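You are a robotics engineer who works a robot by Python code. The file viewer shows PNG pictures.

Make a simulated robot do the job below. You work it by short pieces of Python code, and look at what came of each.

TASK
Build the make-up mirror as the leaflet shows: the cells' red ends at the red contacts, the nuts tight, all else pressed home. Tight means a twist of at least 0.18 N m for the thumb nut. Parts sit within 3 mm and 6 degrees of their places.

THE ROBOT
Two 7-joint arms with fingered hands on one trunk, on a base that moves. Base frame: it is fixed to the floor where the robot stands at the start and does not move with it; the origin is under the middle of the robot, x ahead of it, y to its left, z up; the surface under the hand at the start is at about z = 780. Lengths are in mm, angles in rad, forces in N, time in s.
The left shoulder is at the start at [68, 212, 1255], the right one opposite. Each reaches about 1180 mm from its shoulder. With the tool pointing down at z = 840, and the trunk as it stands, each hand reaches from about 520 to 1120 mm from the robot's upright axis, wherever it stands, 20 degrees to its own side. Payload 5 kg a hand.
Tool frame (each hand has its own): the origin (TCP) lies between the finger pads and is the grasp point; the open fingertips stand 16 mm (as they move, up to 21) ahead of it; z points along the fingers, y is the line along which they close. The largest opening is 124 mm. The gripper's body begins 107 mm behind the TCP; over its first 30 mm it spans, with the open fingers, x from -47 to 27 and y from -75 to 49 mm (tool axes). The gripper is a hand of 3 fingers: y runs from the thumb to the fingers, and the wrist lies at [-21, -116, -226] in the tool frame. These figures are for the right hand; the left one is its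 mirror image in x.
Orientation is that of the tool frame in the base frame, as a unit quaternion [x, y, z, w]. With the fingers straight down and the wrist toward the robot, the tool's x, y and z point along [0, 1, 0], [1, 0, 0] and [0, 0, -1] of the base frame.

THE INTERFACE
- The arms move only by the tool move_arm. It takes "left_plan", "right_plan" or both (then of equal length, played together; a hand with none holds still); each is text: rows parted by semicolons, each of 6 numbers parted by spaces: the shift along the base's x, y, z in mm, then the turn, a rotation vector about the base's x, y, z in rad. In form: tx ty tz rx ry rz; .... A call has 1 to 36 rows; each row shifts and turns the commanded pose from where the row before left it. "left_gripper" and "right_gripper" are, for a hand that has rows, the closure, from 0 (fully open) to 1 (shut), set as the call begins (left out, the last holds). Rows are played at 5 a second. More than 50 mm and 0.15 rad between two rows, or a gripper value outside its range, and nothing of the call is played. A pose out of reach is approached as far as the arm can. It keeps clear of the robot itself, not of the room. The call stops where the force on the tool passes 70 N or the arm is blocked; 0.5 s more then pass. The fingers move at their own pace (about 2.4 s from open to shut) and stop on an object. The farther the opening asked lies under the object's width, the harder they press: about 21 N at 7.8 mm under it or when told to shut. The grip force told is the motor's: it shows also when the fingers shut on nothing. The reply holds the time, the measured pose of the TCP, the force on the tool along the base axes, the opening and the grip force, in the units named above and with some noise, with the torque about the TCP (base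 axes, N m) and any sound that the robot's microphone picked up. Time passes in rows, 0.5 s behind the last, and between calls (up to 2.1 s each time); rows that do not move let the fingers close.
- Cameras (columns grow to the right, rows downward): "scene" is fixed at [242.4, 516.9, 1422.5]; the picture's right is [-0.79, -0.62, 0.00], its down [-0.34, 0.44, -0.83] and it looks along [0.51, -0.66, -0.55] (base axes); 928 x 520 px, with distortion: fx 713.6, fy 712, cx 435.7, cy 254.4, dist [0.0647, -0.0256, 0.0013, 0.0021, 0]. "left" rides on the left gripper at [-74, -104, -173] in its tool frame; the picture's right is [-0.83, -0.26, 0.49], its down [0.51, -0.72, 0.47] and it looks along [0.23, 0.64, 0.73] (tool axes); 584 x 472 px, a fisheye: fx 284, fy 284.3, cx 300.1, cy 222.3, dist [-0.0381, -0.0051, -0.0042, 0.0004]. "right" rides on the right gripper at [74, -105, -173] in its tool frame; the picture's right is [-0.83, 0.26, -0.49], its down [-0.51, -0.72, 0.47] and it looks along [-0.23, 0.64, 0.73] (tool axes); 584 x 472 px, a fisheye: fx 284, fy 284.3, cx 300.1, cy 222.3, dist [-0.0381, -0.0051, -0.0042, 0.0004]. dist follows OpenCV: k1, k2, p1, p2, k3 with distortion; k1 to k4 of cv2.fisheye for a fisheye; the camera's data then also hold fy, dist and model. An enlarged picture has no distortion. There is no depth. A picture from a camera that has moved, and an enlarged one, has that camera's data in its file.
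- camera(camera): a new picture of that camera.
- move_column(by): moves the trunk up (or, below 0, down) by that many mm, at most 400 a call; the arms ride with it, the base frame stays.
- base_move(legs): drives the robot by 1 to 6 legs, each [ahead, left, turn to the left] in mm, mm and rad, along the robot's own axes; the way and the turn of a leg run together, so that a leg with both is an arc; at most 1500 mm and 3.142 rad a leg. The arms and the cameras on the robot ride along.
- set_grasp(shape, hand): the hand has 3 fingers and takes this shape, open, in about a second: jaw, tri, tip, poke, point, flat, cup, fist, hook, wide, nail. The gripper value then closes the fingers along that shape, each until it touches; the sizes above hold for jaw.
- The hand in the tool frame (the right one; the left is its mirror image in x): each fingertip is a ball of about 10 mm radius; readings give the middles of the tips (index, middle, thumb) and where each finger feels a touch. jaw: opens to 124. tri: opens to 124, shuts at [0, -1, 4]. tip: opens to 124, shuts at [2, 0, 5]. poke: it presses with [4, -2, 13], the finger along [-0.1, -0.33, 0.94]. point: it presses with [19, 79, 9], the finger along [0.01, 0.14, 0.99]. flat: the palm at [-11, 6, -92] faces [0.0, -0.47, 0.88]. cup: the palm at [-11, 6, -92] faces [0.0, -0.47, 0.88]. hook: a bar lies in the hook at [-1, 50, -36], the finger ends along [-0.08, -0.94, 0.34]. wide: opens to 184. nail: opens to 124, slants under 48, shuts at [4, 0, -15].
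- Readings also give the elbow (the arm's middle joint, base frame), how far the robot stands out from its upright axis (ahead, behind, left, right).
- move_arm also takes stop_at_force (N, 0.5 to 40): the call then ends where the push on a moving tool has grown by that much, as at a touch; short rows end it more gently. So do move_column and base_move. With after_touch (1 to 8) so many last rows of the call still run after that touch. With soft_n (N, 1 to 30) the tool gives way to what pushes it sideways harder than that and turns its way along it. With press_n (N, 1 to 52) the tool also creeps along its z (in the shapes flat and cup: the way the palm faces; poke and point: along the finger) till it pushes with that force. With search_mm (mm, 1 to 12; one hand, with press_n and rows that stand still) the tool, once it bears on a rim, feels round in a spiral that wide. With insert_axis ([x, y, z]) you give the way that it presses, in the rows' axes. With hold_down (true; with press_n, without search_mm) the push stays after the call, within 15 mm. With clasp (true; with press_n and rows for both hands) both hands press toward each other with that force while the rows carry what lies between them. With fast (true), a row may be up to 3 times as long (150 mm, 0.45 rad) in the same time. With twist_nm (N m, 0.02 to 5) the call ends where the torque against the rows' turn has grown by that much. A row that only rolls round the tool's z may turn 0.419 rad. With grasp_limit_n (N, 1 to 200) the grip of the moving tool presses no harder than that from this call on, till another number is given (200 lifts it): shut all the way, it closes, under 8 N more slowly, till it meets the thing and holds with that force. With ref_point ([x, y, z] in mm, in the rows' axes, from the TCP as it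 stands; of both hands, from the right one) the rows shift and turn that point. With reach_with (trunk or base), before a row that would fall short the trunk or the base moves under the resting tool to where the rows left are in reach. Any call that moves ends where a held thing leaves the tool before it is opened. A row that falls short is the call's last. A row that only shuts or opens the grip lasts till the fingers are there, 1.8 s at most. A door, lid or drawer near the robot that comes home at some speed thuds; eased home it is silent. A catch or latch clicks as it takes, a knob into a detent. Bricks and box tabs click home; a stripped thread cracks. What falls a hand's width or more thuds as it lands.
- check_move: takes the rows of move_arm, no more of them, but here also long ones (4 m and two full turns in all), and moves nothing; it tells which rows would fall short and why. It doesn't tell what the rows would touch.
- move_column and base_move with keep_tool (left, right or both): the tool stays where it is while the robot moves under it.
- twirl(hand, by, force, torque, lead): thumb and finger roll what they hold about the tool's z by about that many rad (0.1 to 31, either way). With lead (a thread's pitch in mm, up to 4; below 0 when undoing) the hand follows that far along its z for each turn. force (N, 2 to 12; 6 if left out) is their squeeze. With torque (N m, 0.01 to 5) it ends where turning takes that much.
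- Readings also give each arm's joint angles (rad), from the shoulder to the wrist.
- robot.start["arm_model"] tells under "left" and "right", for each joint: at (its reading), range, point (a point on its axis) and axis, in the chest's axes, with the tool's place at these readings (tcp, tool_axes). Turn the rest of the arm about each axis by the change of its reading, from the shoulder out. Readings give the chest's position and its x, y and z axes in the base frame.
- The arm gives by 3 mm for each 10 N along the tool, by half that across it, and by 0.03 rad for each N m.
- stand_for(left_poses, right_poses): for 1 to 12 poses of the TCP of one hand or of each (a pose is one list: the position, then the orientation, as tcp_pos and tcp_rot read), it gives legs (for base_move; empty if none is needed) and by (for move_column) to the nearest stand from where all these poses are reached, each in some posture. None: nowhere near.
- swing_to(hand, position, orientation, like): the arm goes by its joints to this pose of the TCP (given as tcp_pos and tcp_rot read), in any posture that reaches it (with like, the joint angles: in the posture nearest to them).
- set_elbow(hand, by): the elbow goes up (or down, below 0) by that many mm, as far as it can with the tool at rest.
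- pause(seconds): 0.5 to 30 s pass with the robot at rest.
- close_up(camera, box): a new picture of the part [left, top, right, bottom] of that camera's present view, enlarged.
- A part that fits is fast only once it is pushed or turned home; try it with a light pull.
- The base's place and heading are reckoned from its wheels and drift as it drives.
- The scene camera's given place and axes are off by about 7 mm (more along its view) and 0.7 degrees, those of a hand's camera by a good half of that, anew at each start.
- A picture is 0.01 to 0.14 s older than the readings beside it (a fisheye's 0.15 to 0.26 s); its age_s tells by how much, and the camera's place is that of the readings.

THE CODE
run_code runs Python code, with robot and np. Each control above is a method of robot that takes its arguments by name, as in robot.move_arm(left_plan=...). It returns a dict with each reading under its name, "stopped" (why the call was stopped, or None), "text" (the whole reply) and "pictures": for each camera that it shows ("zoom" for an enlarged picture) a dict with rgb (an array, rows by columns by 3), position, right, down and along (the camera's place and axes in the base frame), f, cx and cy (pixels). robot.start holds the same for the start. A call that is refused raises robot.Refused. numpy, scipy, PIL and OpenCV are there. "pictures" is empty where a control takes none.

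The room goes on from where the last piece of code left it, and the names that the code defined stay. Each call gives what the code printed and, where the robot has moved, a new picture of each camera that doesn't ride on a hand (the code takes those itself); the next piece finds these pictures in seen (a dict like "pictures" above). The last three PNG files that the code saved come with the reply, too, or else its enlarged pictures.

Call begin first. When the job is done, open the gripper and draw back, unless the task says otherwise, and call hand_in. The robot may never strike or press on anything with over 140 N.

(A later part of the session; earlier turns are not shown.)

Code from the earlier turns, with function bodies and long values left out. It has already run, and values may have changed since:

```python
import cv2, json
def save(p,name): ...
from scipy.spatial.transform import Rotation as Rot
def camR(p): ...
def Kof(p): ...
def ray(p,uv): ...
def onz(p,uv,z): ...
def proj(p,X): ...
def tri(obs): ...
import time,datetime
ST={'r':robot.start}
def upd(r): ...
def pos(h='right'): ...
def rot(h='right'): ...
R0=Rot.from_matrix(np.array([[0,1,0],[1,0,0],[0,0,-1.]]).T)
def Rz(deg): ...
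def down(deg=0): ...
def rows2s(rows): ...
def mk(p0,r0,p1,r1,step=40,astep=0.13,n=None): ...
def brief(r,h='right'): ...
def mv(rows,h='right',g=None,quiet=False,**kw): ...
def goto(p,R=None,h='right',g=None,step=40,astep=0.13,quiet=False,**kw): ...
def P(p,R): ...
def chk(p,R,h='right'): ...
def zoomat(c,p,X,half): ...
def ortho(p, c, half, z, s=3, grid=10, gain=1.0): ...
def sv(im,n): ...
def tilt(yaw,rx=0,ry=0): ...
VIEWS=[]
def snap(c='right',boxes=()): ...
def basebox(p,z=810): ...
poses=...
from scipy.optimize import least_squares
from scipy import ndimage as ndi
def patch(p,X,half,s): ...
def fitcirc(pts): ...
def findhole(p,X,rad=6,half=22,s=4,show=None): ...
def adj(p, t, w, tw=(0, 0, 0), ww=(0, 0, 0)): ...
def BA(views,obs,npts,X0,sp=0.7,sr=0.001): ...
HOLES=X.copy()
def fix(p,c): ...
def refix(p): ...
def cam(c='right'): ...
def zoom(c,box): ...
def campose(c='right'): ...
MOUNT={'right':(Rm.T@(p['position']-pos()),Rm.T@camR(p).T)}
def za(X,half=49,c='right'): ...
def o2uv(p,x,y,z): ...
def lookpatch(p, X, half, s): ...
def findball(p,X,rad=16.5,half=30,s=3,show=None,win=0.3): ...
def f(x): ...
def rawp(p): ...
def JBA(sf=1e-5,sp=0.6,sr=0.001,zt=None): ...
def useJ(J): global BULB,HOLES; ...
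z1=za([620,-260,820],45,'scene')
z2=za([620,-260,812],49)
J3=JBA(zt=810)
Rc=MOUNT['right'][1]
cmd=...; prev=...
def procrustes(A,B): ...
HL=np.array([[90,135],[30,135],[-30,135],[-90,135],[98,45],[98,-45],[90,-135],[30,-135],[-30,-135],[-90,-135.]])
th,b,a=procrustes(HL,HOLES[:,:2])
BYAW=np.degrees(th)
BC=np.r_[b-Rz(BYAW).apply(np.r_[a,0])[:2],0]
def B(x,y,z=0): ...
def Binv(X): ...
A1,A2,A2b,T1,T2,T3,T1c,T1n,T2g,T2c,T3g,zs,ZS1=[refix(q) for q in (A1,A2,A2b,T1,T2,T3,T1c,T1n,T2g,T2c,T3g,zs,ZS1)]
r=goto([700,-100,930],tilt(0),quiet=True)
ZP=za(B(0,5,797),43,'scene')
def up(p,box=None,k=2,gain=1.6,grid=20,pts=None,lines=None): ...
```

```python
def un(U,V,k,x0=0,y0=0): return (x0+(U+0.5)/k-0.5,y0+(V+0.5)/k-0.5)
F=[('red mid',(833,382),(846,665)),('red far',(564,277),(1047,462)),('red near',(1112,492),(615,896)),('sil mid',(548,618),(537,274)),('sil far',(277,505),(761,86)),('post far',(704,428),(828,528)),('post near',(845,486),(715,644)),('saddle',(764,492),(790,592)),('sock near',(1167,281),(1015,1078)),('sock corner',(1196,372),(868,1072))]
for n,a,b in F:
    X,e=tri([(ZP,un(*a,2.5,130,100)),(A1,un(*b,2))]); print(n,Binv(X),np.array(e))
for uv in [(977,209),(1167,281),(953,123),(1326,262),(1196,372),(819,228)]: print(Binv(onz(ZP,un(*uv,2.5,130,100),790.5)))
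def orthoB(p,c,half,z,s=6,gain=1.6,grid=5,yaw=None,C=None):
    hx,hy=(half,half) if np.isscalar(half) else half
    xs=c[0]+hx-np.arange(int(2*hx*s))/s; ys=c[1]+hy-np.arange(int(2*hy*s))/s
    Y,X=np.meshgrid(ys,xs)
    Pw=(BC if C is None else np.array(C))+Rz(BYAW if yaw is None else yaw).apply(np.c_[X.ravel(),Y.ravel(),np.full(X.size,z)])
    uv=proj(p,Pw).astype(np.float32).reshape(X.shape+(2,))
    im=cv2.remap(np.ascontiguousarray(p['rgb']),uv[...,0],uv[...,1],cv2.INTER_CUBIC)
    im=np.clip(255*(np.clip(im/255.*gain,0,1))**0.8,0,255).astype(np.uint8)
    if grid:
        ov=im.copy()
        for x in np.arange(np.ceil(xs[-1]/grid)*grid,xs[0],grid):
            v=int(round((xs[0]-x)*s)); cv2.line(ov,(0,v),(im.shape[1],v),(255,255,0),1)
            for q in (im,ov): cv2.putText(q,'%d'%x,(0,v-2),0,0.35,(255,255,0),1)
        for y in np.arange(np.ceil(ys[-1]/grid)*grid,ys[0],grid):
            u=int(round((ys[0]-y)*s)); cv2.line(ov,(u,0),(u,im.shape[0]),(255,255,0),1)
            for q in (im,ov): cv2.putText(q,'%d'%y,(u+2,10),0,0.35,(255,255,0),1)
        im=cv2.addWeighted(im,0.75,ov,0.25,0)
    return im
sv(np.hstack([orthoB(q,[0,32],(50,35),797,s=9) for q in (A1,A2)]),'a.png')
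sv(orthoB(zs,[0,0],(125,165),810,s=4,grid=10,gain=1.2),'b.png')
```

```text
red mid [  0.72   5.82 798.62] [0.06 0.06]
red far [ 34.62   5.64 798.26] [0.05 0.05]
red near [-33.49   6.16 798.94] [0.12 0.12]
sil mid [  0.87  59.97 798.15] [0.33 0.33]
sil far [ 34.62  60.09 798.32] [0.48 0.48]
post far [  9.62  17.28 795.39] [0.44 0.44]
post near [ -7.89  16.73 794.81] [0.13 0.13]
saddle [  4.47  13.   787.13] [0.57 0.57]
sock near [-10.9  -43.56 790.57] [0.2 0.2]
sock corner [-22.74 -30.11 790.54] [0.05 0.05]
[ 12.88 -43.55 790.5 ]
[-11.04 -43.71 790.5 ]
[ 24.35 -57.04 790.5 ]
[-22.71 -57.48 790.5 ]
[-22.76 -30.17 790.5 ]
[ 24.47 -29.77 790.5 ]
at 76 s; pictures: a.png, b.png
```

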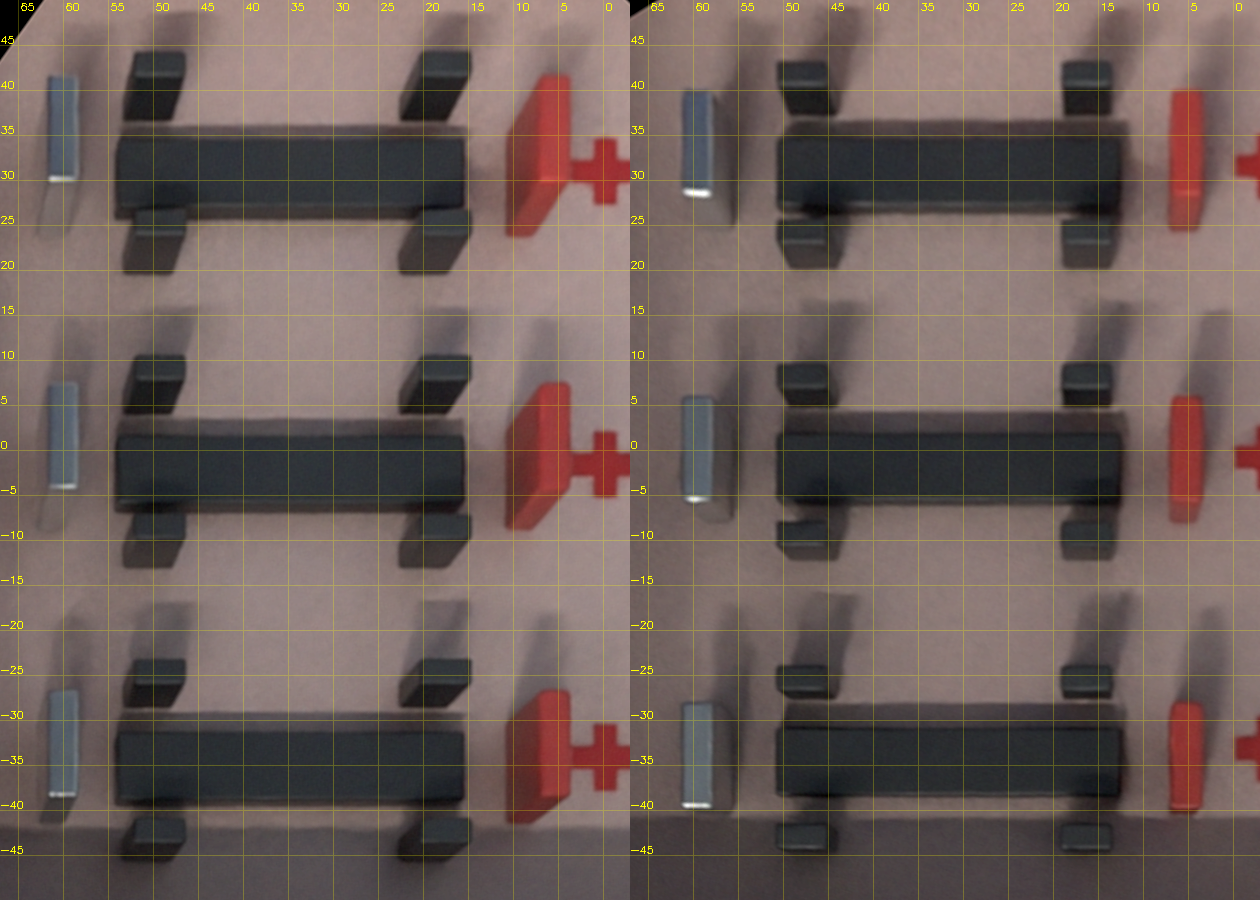

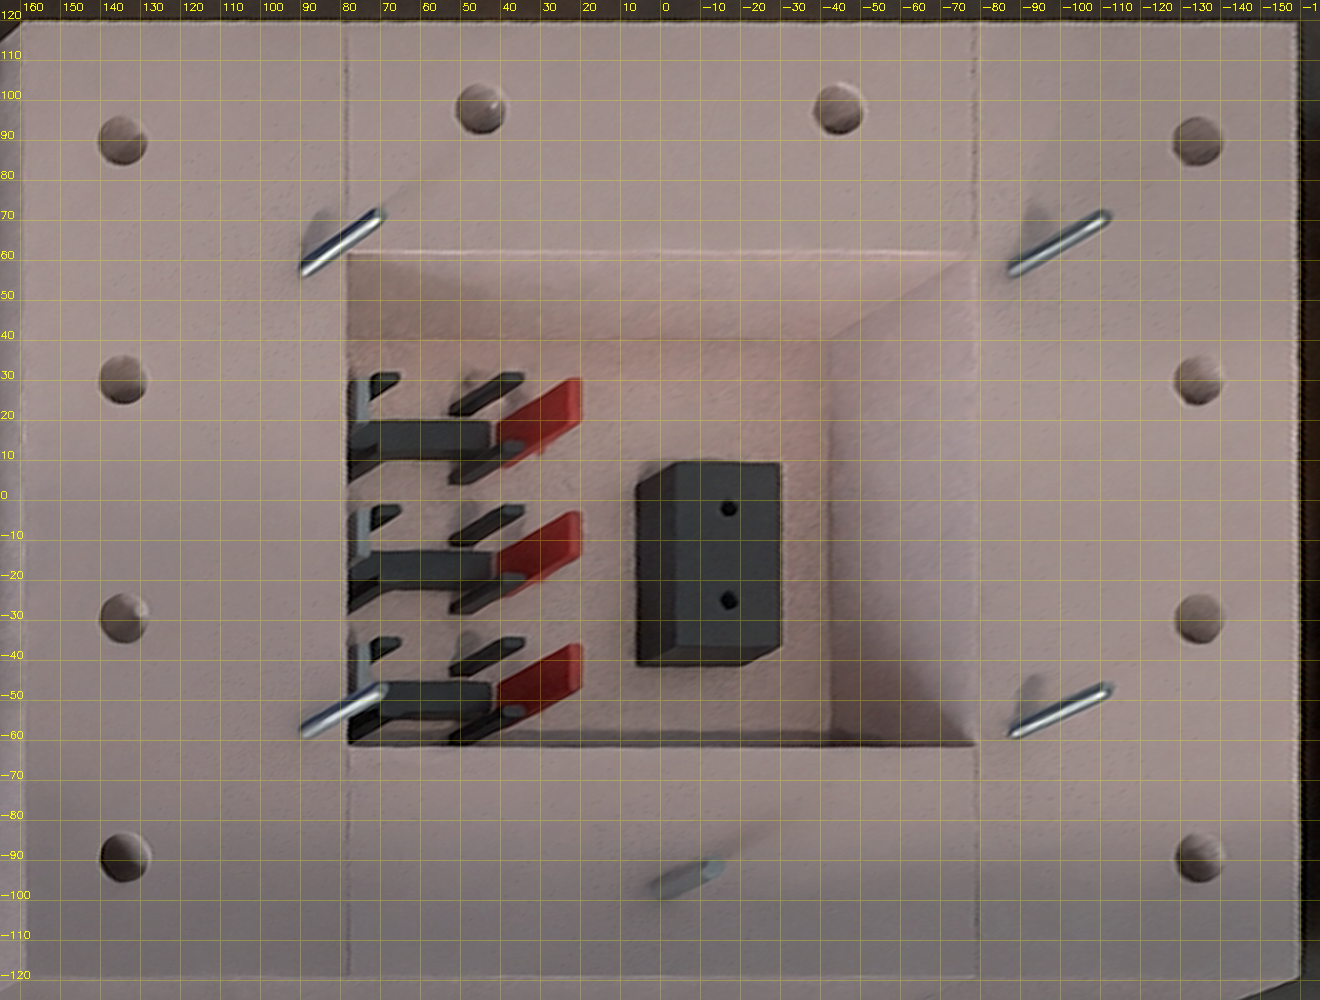

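```python
from scipy.spatial import ConvexHull
def cellfeat(p):
    f=p['rgb'].astype(float)+3; r_,g_,b_=f[...,0],f[...,1],f[...,2]
    bl=np.clip(((b_-r_)/(b_+r_)-0.0)/0.6,0,1); rd=np.clip(((r_-g_)/(r_+g_)-0.1)/0.5,0,1)
    return ndi.gaussian_filter(np.maximum(bl,rd),0.8)
def hullpts(p,P3,n=80):
    uv=proj(p,P3); h=ConvexHull(uv).vertices; Q=uv[h]
    Q2=np.roll(Q,-1,0); L=np.linalg.norm(Q2-Q,axis=1); cs=np.r_[0,np.cumsum(L)]
    s=(np.arange(n)+0.5)/n*cs[-1]; i=np.searchsorted(cs,s)-1; fr=(s-cs[i])/L[i]
    d=(Q2-Q)[i]/L[i][:,None]; nrm=np.c_[d[:,1],-d[:,0]]
    return h[i],np.roll(h,-1)[i],fr,nrm
def silfit(views,feats,model,x0,prior,wins=(14,8,5,3),n=100,thr=0.03,masks=None,verbose=True):
    x=np.array(x0,float); x0=x.copy(); prior=np.array(prior,float)
    for win in wins:
        D=[]
        for vi,(p,F_) in enumerate(zip(views,feats)):
            P3=model(x); a,b,fr,nrm=hullpts(p,P3,n); uv=proj(p,P3); q=uv[a]*(1-fr[:,None])+uv[b]*fr[:,None]
            ss=np.arange(-win,win+0.01,0.25); U=q[:,0:1]+nrm[:,0:1]*ss; V=q[:,1:2]+nrm[:,1:2]*ss
            pr=ndi.map_coordinates(F_,[V,U],order=1,mode='nearest'); d=-ndi.gaussian_filter1d(pr,2,axis=1,order=1)*4
            j=d.argmax(1); k=np.arange(len(j)); ok=(d[k,j]>thr)&(j>0)&(j<len(ss)-1)
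            if masks is not None and masks[vi] is not None:
                ok&=ndi.map_coordinates(masks[vi].astype(float),[V[k,j],U[k,j]],order=0,mode='nearest')>0.5
            D.append((p,a[ok],b[ok],fr[ok],nrm[ok],np.c_[U[k,j],V[k,j]][ok]))
        def f(x):
            P3=model(x); r=[(x-x0)/prior]
            for p,a,b,fr,nrm,e in D:
                uv=proj(p,P3); q=uv[a]*(1-fr[:,None])+uv[b]*fr[:,None]; r.append(((q-e)*nrm).sum(1)/max(0.7,win/5))
            return np.concatenate(r)
        o=least_squares(f,x,loss='cauchy',x_scale=np.minimum(prior,1),diff_step=None); x=o.x
    if verbose: print('fit',x,'n',[len(d[1]) for d in D],'medres %.2f'%np.median(np.abs(o.fun[len(x):])))
    return x
def hullline(p,P3):
    h=ConvexHull(proj(p,P3)).vertices; return P3[np.r_[h,h[0]]]
TH=np.linspace(0,2*np.pi,48,endpoint=False)
def cellmodel(x):
    # x,y,z,yaw,pitch,len,rad
    R=Rot.from_euler('ZY',[x[3],-x[4]],degrees=True)
    P3=np.vstack([np.c_[np.full(48,s*x[5]/2),x[6]*np.cos(TH),x[6]*np.sin(TH)] for s in (-1,1)])
    return R.apply(P3)+x[:3]
def around(p,X,half):
    uv=proj(p,X); return [uv[0]-half,uv[1]-half,uv[0]+half,uv[1]+half]
def fitto(im,h=400): return cv2.resize(im,(int(im.shape[1]*h/im.shape[0]),h),interpolation=cv2.INTER_AREA)
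def tile(rows):
    rows=[np.hstack(r) for r in rows]; W=max(r.shape[1] for r in rows)
    return np.vstack([np.pad(r,((0,0),(0,W-r.shape[1]),(0,0))) for r in rows])
ZC=za([740,92,792],45,'scene')
vs=[T1c,T2c,ZC]; fs=[cellfeat(p) for p in vs]
CELL=[];rows_=[]
for c in [(742,129.5),(741,92),(740,54.5)]:
    x=silfit(vs,fs,cellmodel,[c[0],c[1],793,-1.8,0,50,7],[5,5,5,3,0.01,1,0.5],wins=(20,14,8,5,3)); CELL.append(x)
    rows_.append([fitto(up(p,around(p,x[:3],140),2,grid=0,lines=[hullline(p,cellmodel(x))])) for p in vs])
sv(tile(rows_),'a.png')
```

```text
fit [742.04 130.9  791.67  -2.    -0.    48.11   6.85] n [100, 100, 100] medres 0.67
fit [740.7   93.08 791.9   -1.98  -0.    48.48   6.78] n [100, 100, 100] medres 0.68
fit [739.43  55.21 791.74  -1.96  -0.    48.25   6.78] n [100, 100, 100] medres 0.71
at 76 s; pictures: a.png
```

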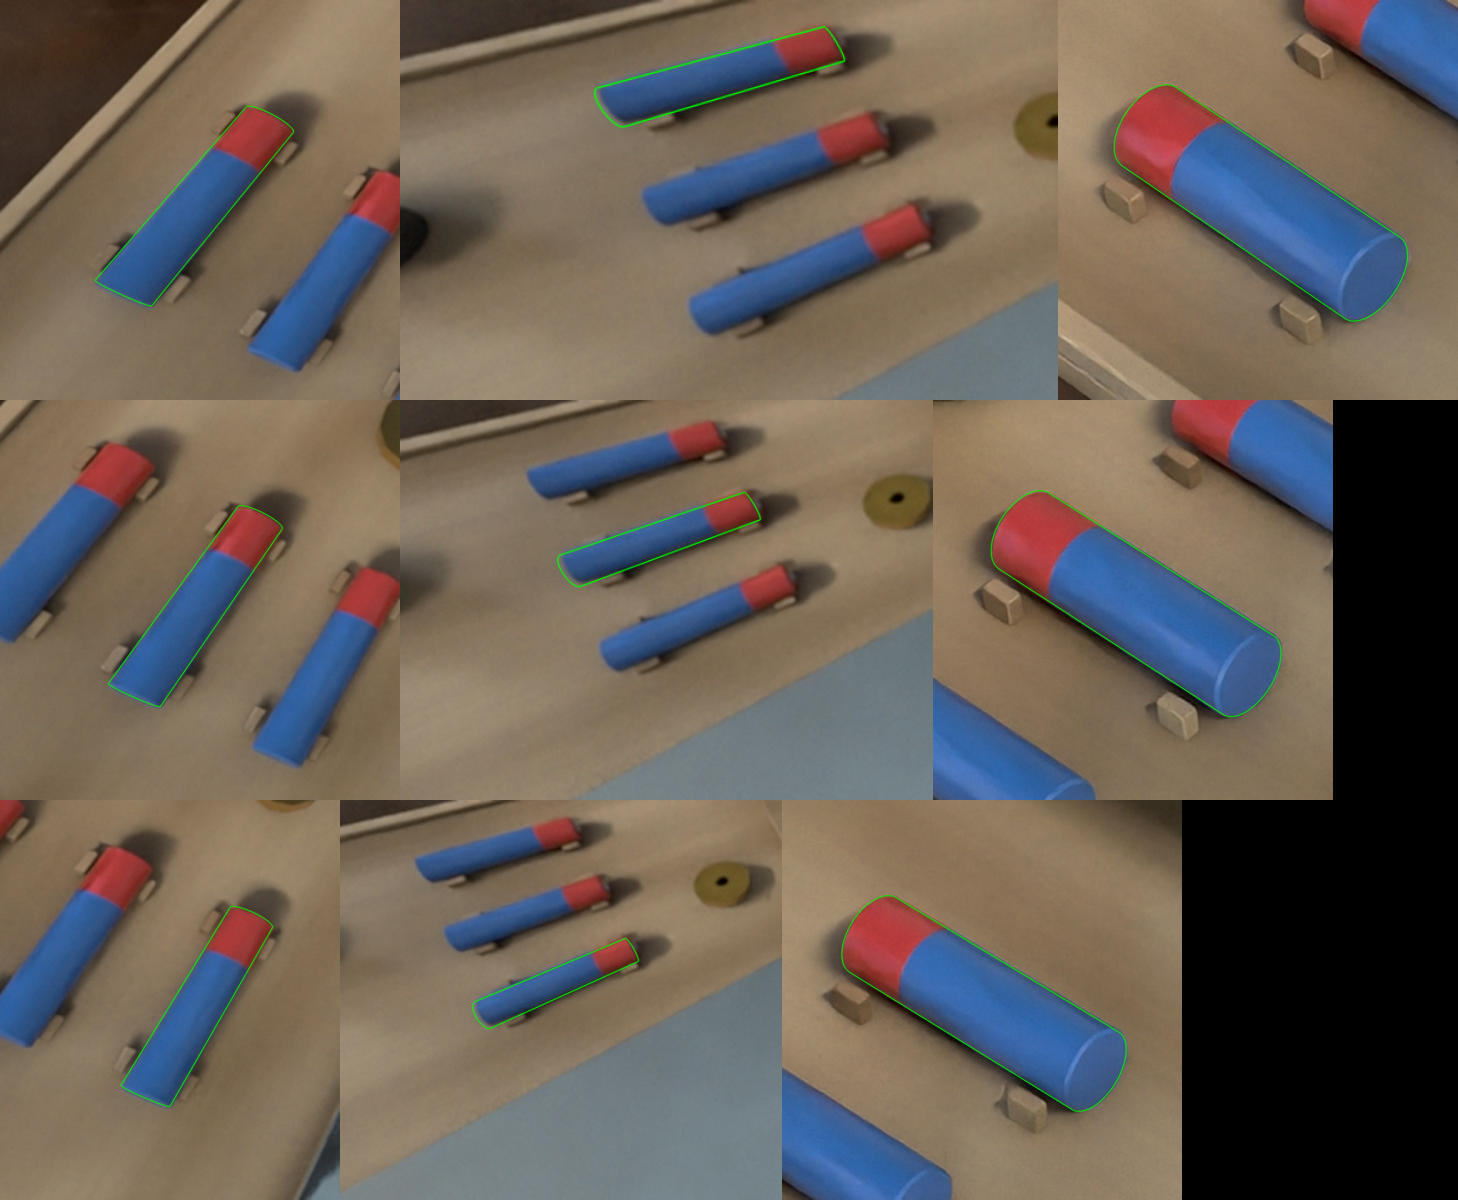

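```python
SAMP=[]
def note_cam(p):
    if p['cam']!='right': return
    raw=p['raw']; Rm=rot().as_matrix(); SAMP.append((Rm.T@(raw['position']-pos()),Rm.T@camR(raw).T))
for (p,z),(q,R) in zip(VIEWS,poses):
    Rm=camR(p).T@MOUNT['right'][1].T; SAMP.append((Rm.T@(p['position']-p['tcp']),MOUNT['right'][1]))
def mount():
    T=np.mean([s[0] for s in SAMP],0); M=np.mean([s[1] for s in SAMP[7:]],0); U,_,Vt=np.linalg.svd(M); return T,U@Vt
def tcpof(p):
    raw=p['raw']; T,Rc=MOUNT['right']; R=Rot.from_matrix(camR(raw).T@Rc.T)
    return raw['position']-R.apply(T),R
CUR={}
def look():
    p=cam('right'); note_cam(p); CUR['p'],CUR['R']=tcpof(p); return p
MOUNT['right']=mount(); print(MOUNT['right'][0])
def fine(pt,R,n=2,tol=0.4,**kw):
    for i in range(n):
        p=look(); d=np.array(pt)-CUR['p']; w=(R*CUR['R'].inv()).as_rotvec()
        print('  fine err',d,np.degrees(w))
        if np.linalg.norm(d)<tol and np.linalg.norm(w)<0.006: return p
        mv(mk(CUR['p'],CUR['R'],pt,R,step=20,astep=0.08)+[[0]*6],quiet=True,**kw)
    p=look(); print('  fine end',np.array(pt)-CUR['p'],np.degrees((R*CUR['R'].inv()).as_rotvec())); return p
def gw(w): return 1-w/124.
def tips(h='right'): return np.array(ST['r'][h+'_fingertips'])
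t0=time.time()
c=CELL[2]; Rg=down(83)
Pg=np.r_[c[:2],802.5]-Rg.apply([1.5,-1,0])
goto(Pg+[0,0,70],Rg,g=gw(21))
goto(Pg+[0,0,14],Rg); print(time.time()-t0)
p=fine(Pg+[0,0,14],Rg); print(tips(),ST['r']['right_grip_width'],time.time()-t0)
z1=za(c[:3],49); z2=za(c[:3]+[0,0,12],45,'scene')
tp=CUR['p']+CUR['R'].apply(tips()[[0,2]])
sv(tile([[up(z1,None,1,grid=0,pts=tp),fitto(up(z2,None,1,grid=0,pts=tp),584)]]),'a.png'); print(time.time()-t0)
```

```text
[  73.18 -105.55 -172.04]
t=78.4 right [745.4  57.7 873.8] rv [ 0.09 -0.09 82.89] F [-0.1, 0.6, -0.2] M [-0.01, 0.0, -0.01] w 18.9 gf 0.1 
    right joints allow a turn about the tool's z of: [1.92, -2.793]
t=79.3 right [737.6  57.5 816.7] rv [ 0.27  0.09 82.89] F [0.1, -0.3, 0.2] M [-0.01, 0.03, 0.0] w 18.9 gf 0.0 
    right joints allow a turn about the tool's z of: [2.094, -2.793]
3.662853479385376
  fine err [ 3.67 -1.29 -0.68] [ 0.07 -0.11  0.01]
  fine err [-0.83  1.46 -0.24] [ 0.09 -0.18  0.14]
  fine end [ 0.86 -0.28 -0.16] [ 0.19 -0.12 -0.03]
[[  2.3  20.    6. ]
 [-12.1  -4.7 -56. ]
 [  0.  -21.2   4.4]] 18.9 31.548189878463745
50.64813756942749
at 80 s; pictures: scene, a.png
```

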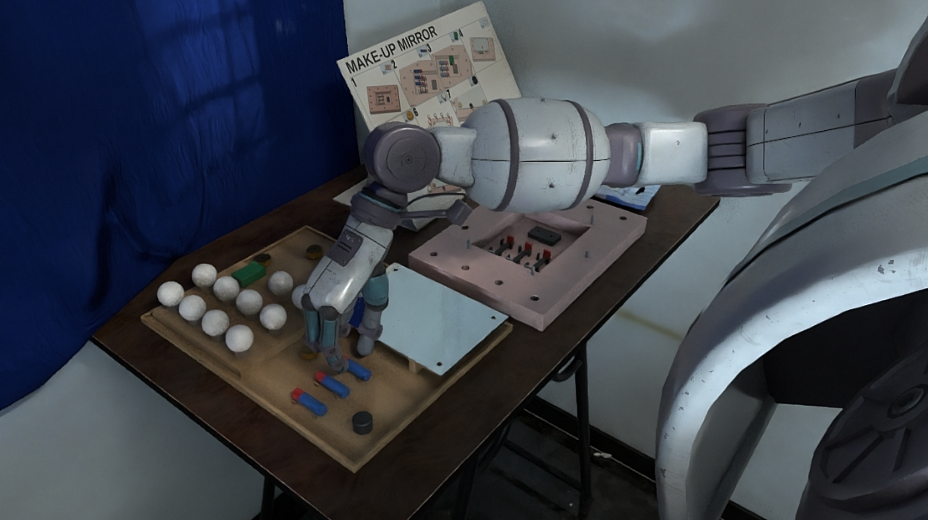

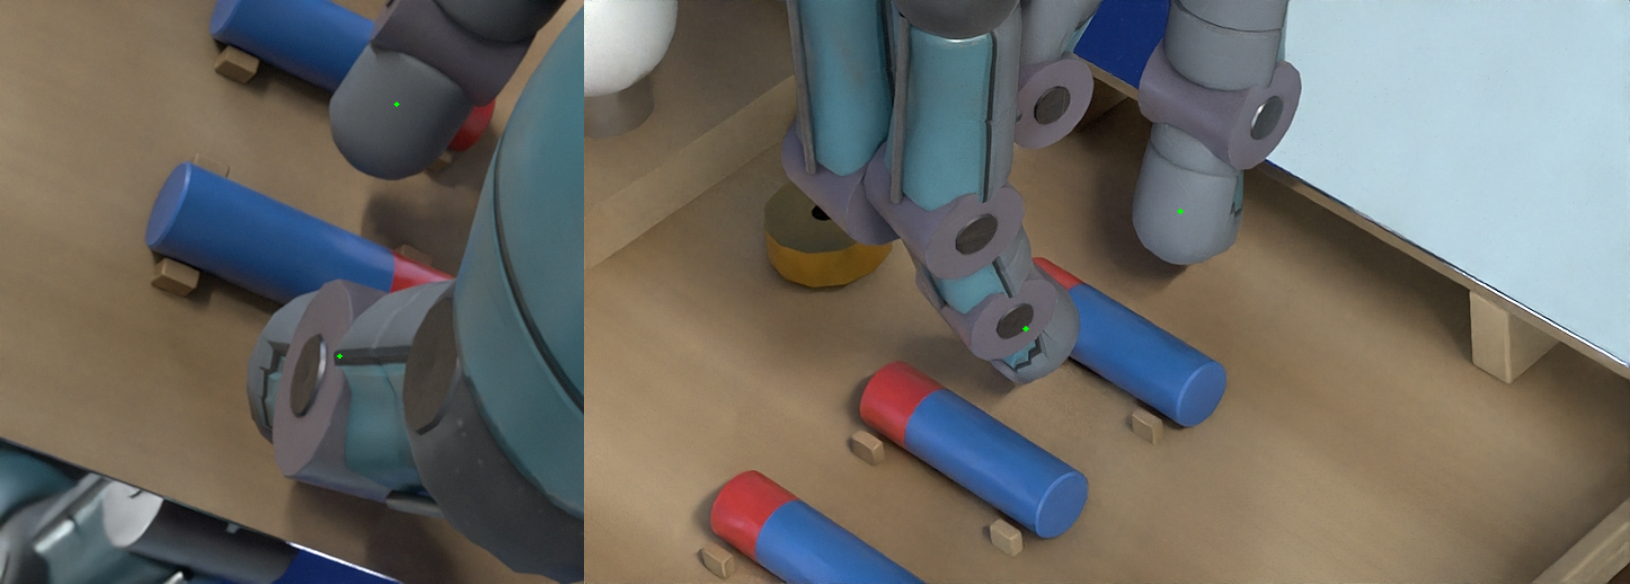

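```python
Z=[[0]*6]
def touchinfo(r,h='right'): return r.get(h+'_touch')
def brief(r,h='right'):
    R=Rot.from_quat(r[h+'_tcp_rot']); e=np.degrees((R*R0.inv()).as_rotvec())
    print('t=%.1f'%r['clock'],np.array(r[h+'_tcp_pos']),'rv',e.round(1),'F',r[h+'_ft_force'],'M',r[h+'_moment'],'w',r[h+'_grip_width'],'gf',r[h+'_grip_force'],'touch',r.get(h+'_touch'))
    extra=[l for l in r['text'].split('\n') if not l.startswith(('left_','right_','clock','trunk travel','robot x','stands out','chest','right joints','left joints'))]
    if extra: print('    >>',' | '.join(extra).replace('; the commanded pose now lies on the row\'s line, as far along as the tool got',''))
def dz(d,step=1.5): 
    n=max(1,int(np.ceil(abs(d)/step))); return [[0,0,d/n,0,0,0]]*n
def sh3(d,step=2.0):
    d=np.array(d,float); n=max(1,int(np.ceil(np.linalg.norm(d)/step))); return [list(d/n)+[0,0,0]]*n
r=mv(dz(-18),stop_at_force=2)
r=mv(dz(0.7)+Z)
r=mv(Z*5,g=1.0,grasp_limit_n=12); print(tips())
r=mv(dz(20,4)+Z); print(tips())
z1=za(pos()-[0,0,8],49); z2=za(pos(),45,'scene')
sv(tile([[up(z1,None,1,grid=0),fitto(up(z2,None,1,grid=0),584)]]),'a.png')
```

```text
t=83.1 [742.9  56.7 802.5] rv [ 0.3  0.1 82.9] F [-0.1, -0.2, 0.1] M [0.0, 0.01, -0.02] w 19.0 gf 0.0 touch [[5.9, 21.6, 17.1], None, None]
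    >> stopped in row 11 (right hand): the force on the tool changed by as much as was asked
t=83.7 [742.9  56.6 802.4] rv [ 0.3  0.1 82.9] F [0.7, 0.0, -0.2] M [-0.02, 0.0, 0.03] w 20.4 gf 0.0 touch None
t=85.5 [743.   57.2 802.9] rv [ 0.3  0.1 82.9] F [0.3, 0.7, 0.3] M [-0.03, -0.02, -0.02] w 5.8 gf 12.0 touch [[2.4, 6.6, 8.0], None, [0.9, -5.3, 7.3]]
[[  3.6  13.    4.6]
 [-13.3  -3.6 -69.1]
 [ -0.4 -12.5   3.2]]
t=87.1 [742.1  57.1 824.4] rv [ 0.3  0.1 82.9] F [0.3, 0.5, 0.5] M [-0.02, 0.01, 0.0] w 5.7 gf 11.6 touch [[1.8, 6.5, 7.9], None, [0.6, -5.4, 6.6]]
[[  3.6  13.    4.6]
 [-13.9  -3.  -69.6]
 [ -0.4 -12.5   3.2]]
at 87 s; pictures: scene, a.png
```

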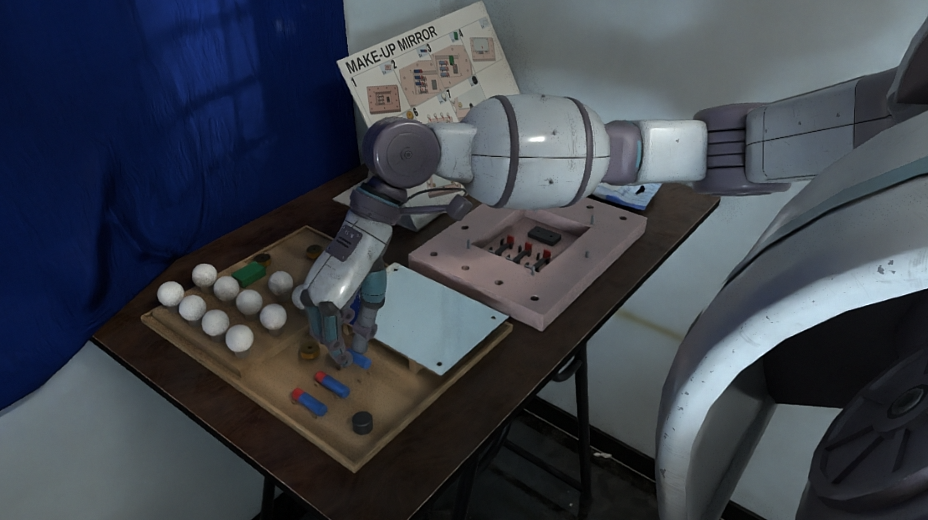

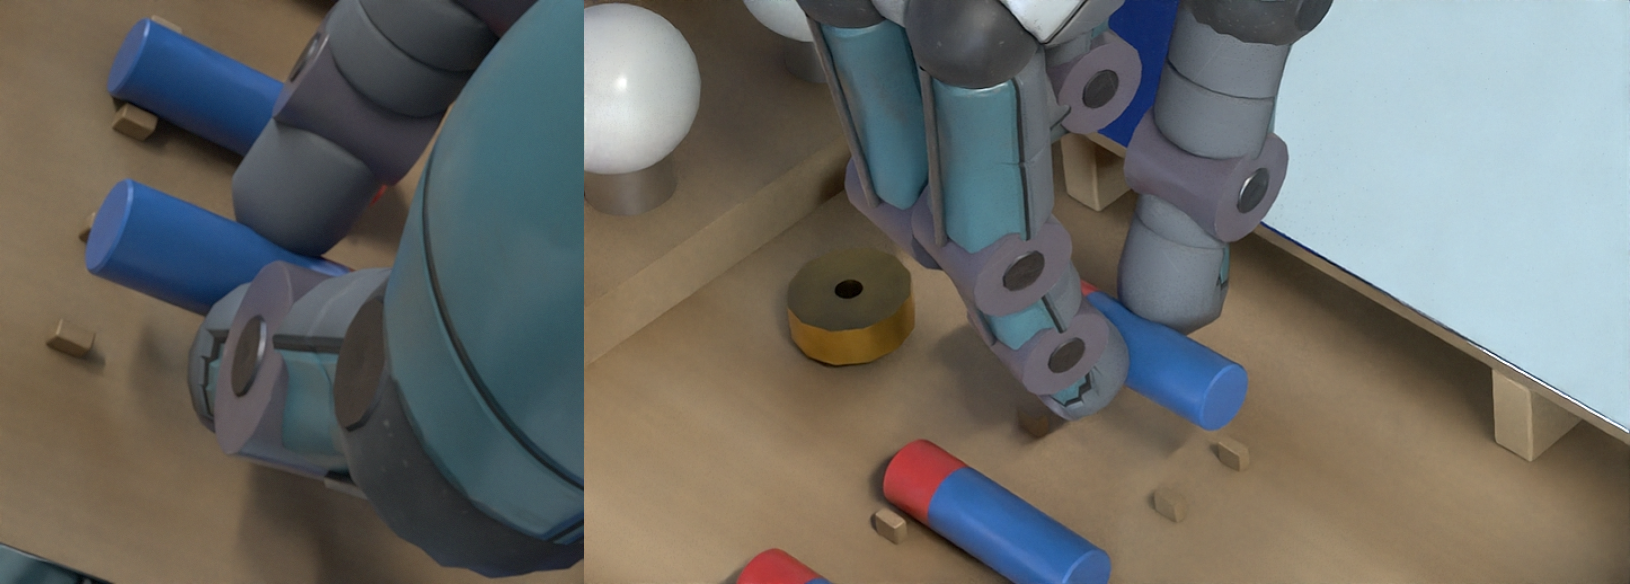

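```python
def setcur(z): note_cam(z); CUR['p'],CUR['R']=tcpof(z)
def cellpose(x): return np.array(x[:3]),Rot.from_euler('ZY',[x[3],-x[4]],degrees=True).apply([1,0,0])
def fitcell(vs,x0,prior=(3,3,3,5,5,0.01,0.01),wins=(16,10,6,4,3),half=200,name='a.png'):
    x=silfit(vs,[cellfeat(p) for p in vs],cellmodel,x0,prior,wins=wins,n=200,thr=0.06)
    sv(tile([[fitto(up(p,around(p,x[:3],half if p['cam']=='scene' else half*1.3),2,grid=0,lines=[hullline(p,cellmodel(x))]),640) for p in vs]]),name); return x
setcur(z1)
x=fitcell([z1,z2],[*(CUR['p']+CUR['R'].apply([2,0,11])),-2,0,48.4,6.8])
c_,a_=cellpose(x); cin=CUR['R'].inv().apply(c_-CUR['p']); ain=CUR['R'].inv().apply(a_); print(cin,ain)
```

```text
fit [738.77  54.82 810.64  -0.02  -0.76  48.4    6.75] n [107, 124] medres 0.62
[ 2.2  -1.31 12.85] [-0.99  0.12  0.01]
at 87 s; pictures: a.png
```

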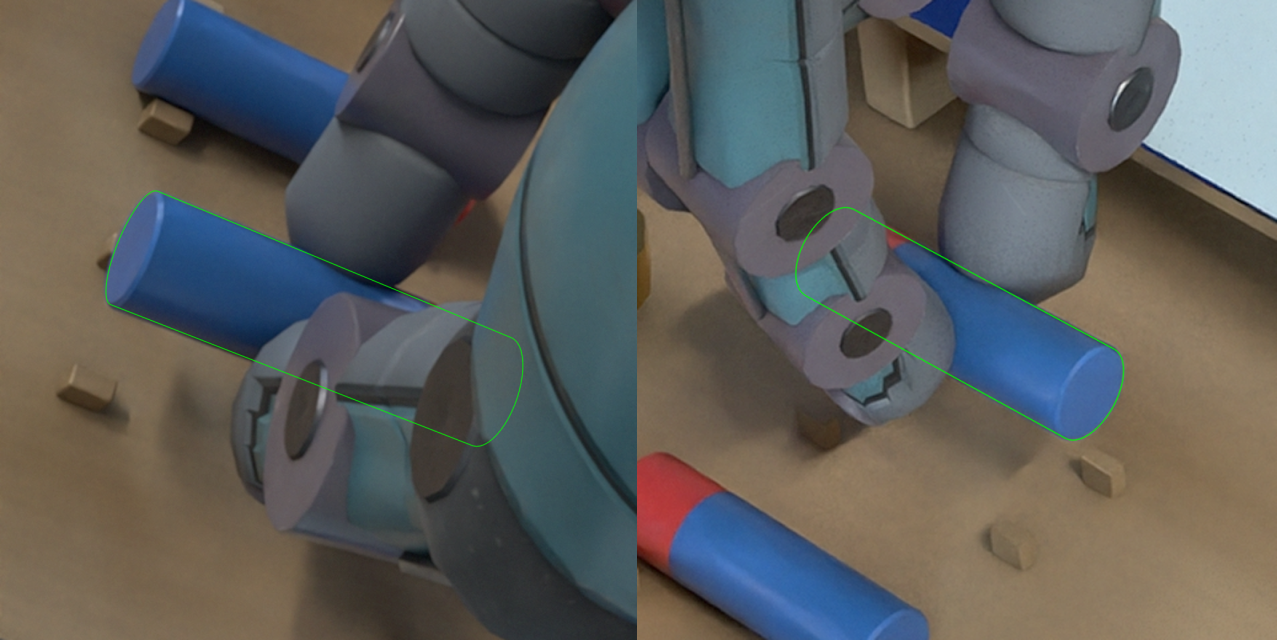

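```python
def align(a,b):
    a=np.array(a)/np.linalg.norm(a); b=np.array(b)/np.linalg.norm(b); v=np.cross(a,b); s=np.linalg.norm(v)
    return Rot.from_rotvec(v/s*np.arctan2(s,a@b)) if s>1e-9 else Rot.identity()
DT=Rz(BYAW).apply([0,-1,0])
def cellR(ain,lean):
    R=down(-7); R=align(R.apply(ain),DT)*R
    return Rot.from_rotvec(-DT*np.radians(lean))*R   # lean>0: wrist goes toward +x
Rt=cellR(ain,10); print(Rt.apply([0,0,-1]))
Ct=B(-33.6,33.3,794)
mv(dz(60,15),quiet=True)
goto(Ct+[0,0,80]-Rt.apply(cin),Rt,step=30,astep=0.12)
goto(Ct+[0,0,20]-Rt.apply(cin),Rt,step=12,quiet=True); r=mv(Z*2); print(tips())
z1=za(Ct+[0,8,12],49); setcur(z1); z2=za(Ct+[0,0,15],43,'scene')
def cellguess():
    c=CUR['p']+CUR['R'].apply(cin); a=CUR['R'].apply(ain); return [*c,np.degrees(np.arctan2(a[1],a[0])),np.degrees(np.arcsin(a[2])),48.4,6.8]
print(np.array(cellguess()))
x=fitcell([z1,z2],cellguess()); print(Binv(x[:3]),x[3]-BYAW)
```

```text
[0.17 0.01 0.98]
t=91.7 [ 673.4 -287.4  886.4] rv [-1.4  9.8 -8.4] F [-0.1, -1.1, -0.3] M [0.0, -0.02, 0.02] w 8.5 gf 5.3 touch [[2.1, 5.8, 8.1], None, [0.6, -5.6, 7.3]]
t=93.6 [ 675.2 -289.6  823. ] rv [-0.9  9.8 -8. ] F [0.7, -1.3, -0.2] M [0.02, 0.0, -0.01] w 8.5 gf 5.2 touch [[2.7, 5.7, 7.9], None, [0.6, -5.8, 6.6]]
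[[  3.6  13.    4.6]
 [-12.4  -3.9 -63.9]
 [  1.1 -13.2   2.7]]
[ 671.6  -286.82  810.92  -91.11   -0.21   48.4     6.8 ]
fit [ 670.98 -285.7   811.71  -92.7    -0.76   48.4     6.96] n [107, 120] medres 0.37
[-34.68  34.1  811.71] -91.5357389549443
at 94 s; pictures: scene, a.png
```

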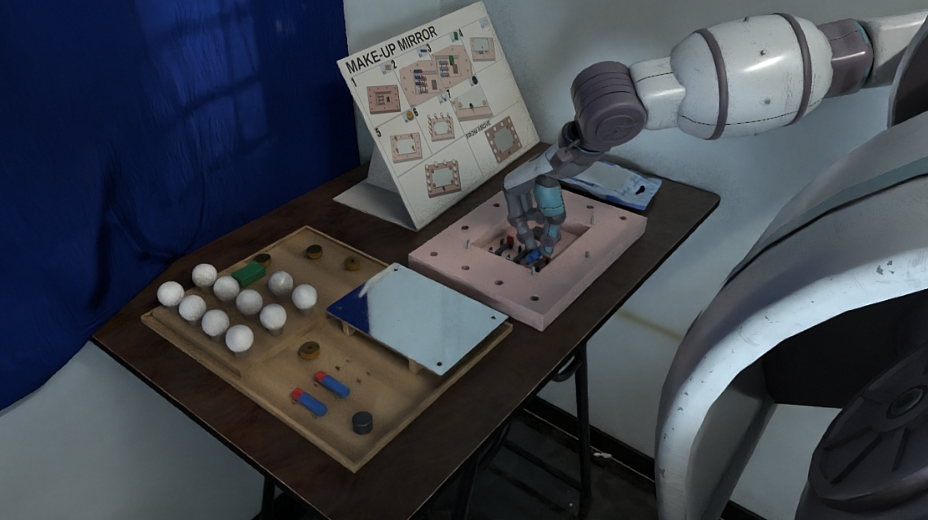

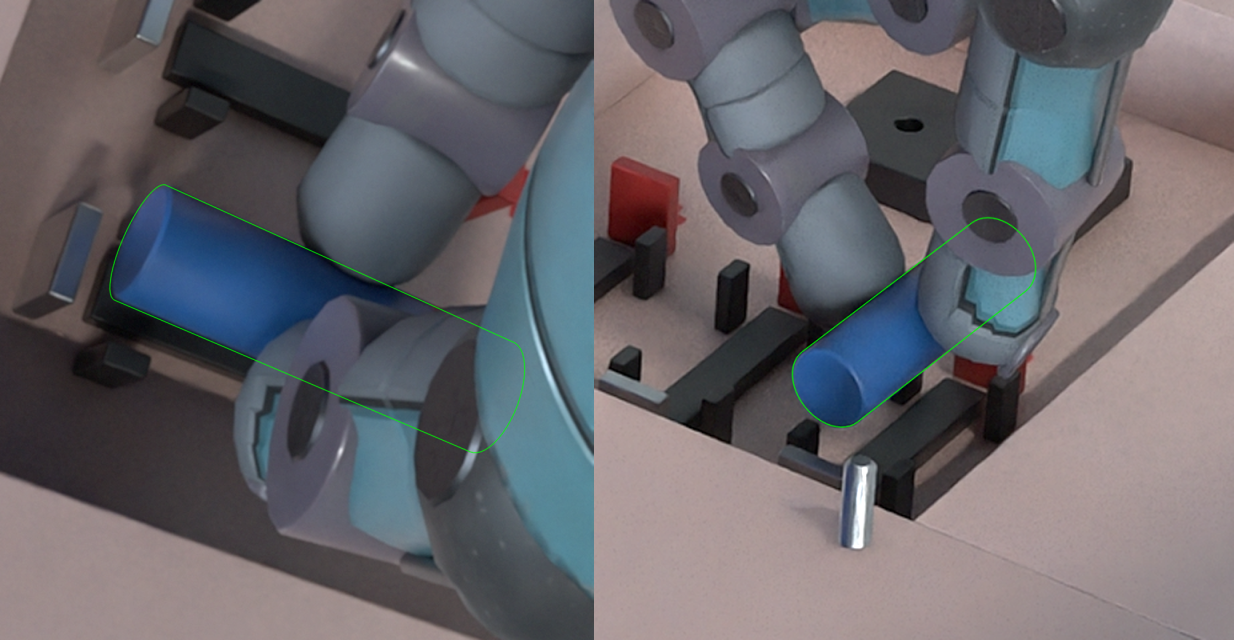

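```python
def corr(c_now,c_new,dR,h='right'):
    # rows that take a held point c_now to c_new while turning by dR about it
    p0=CUR['p']; p1=np.array(c_new)+dR.apply(p0-np.array(c_now))
    return mk(p0,CUR['R'],p1,dR*CUR['R'],step=3,astep=0.03)
c_,a_=cellpose(x); cin=CUR['R'].inv().apply(c_-CUR['p']); ain=CUR['R'].inv().apply(a_)
r=mv(corr(c_,Ct+[0,0,14],align(a_,DT))+Z)
r=mv(dz(-16,1.0),stop_at_force=2.5)
z1=za(Ct+[0,8,3],49); setcur(z1); z2=za(Ct+[0,0,8],43,'scene')
print(np.array(cellguess()))
x=fitcell([z1,z2],cellguess()); print(Binv(x[:3]),x[3]-BYAW)
```

```text
t=94.3 [ 679.  -290.8  820.1] rv [-1.6 10.2 -6.3] F [0.6, 0.0, -0.8] M [0.03, 0.04, -0.01] w 8.5 gf 5.3 touch [[2.2, 5.9, 7.8], None, [1.3, -5.7, 7.0]]
t=96.5 [ 677.9 -291.1  814.6] rv [-1.6 10.2 -6.3] F [0.2, 0.1, 0.4] M [0.0, -0.05, -0.02] w 8.9 gf 5.5 touch [[2.3, 6.6, 7.9], None, [1.2, -5.3, 7.1]]
    >> stopped in row 9 (right hand): the force on the tool changed by as much as was asked
[ 673.61 -288.28  803.53  -90.94   -0.11   48.4     6.8 ]
fit [ 672.12 -289.21  807.71  -89.12    6.97   48.4     6.82] n [97, 84] medres 0.76
[-33.46  30.62 807.71] -87.9555471822258
at 97 s; pictures: scene, a.png
```

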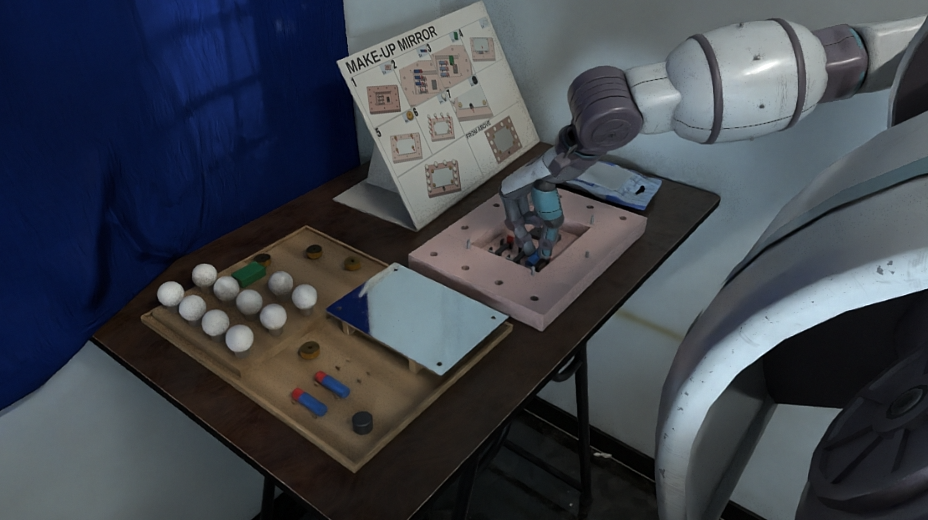

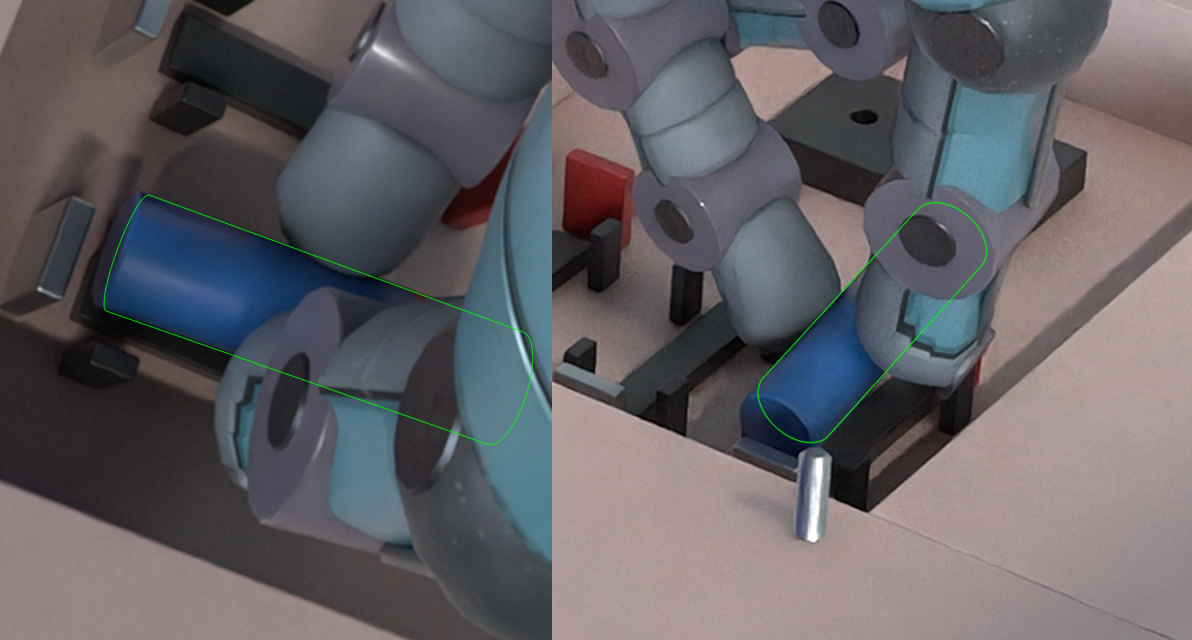

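```python
r=mv(sh3(-DT*2.2+[-0.8,0,0],0.5)+Z,stop_at_force=2.0)
z1=za(Ct+[0,8,3],49); setcur(z1); z2=za(Ct+[0,0,8],43,'scene')
g=cellguess(); print(Binv(g[:3])); g[4]=6
def cellfeat(p):
    f=p['rgb'].astype(float)+2; r_,g_,b_=f[...,0],f[...,1],f[...,2]
    bl=np.clip(((b_-r_)/(b_+r_)-0.03)/0.4,0,1); rd=np.clip(((r_-g_)/(r_+g_)-0.15)/0.4,0,1)
    return ndi.gaussian_filter(np.maximum(bl,rd),0.8)
x=fitcell([z1,z2],g,prior=(1,1,1,3,8,0.01,0.01)); print(Binv(x[:3]),x[3]-BYAW)
```

```text
t=97.9 [ 677.4 -288.3  815.9] rv [-1.6 10.2 -6.3] F [-0.2, 0.0, 0.6] M [0.02, -0.02, 0.0] w 8.9 gf 5.3 touch [[1.7, 6.3, 8.0], None, [0.9, -6.4, 7.0]]
[-32.54  33.89 803.53]
fit [ 672.46 -287.32  804.77  -90.22    8.58   48.4     6.94] n [103, 107] medres 0.79
[-33.16  32.52 804.77] -89.05453669185695
at 98 s; pictures: scene, a.png
```

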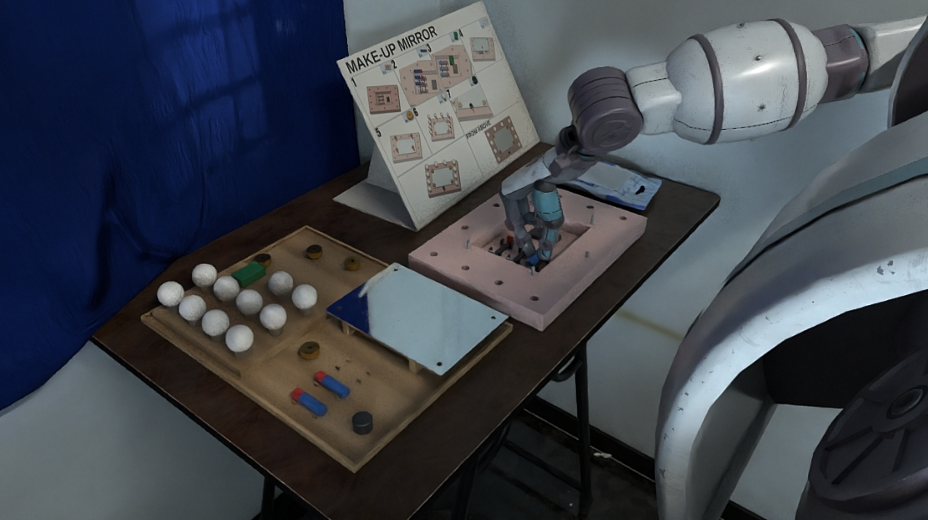

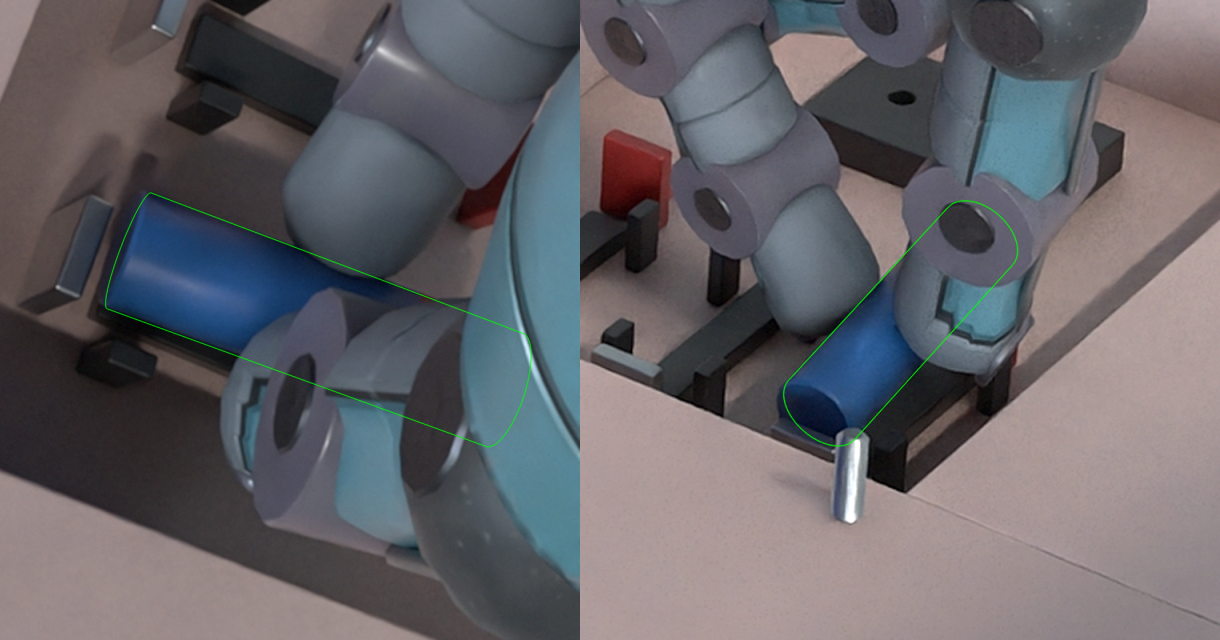

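```python
r=mv(sh3([-0.6,0,-10],1.0),stop_at_force=4)
z1=za(Ct+[0,8,3],49); setcur(z1); z2=za(Ct+[0,0,8],43,'scene')
g=cellguess(); print(Binv(g[:3])); g[4]=4
x=fitcell([z1,z2],g,prior=(1,1,1,3,8,0.01,0.01)); print(Binv(x[:3]),x[3]-BYAW)
```

```text
t=99.6 [ 677.4 -288.   813. ] rv [-1.6 10.2 -6.3] F [-0.5, 1.5, 0.9] M [-0.02, -0.02, -0.03] w 8.9 gf 4.4 touch [[2.2, 5.4, 7.8], None, [1.7, -6.1, 7.2]]
    >> stopped in row 6 (right hand): the force on the tool changed by as much as was asked
[-32.94  33.   801.01]
fit [ 671.41 -287.28  803.1   -87.13    6.55   48.4     6.72] n [105, 103] medres 1.05
[-34.22  32.54 803.1 ] -85.96893593480695
at 100 s; pictures: scene, a.png
```

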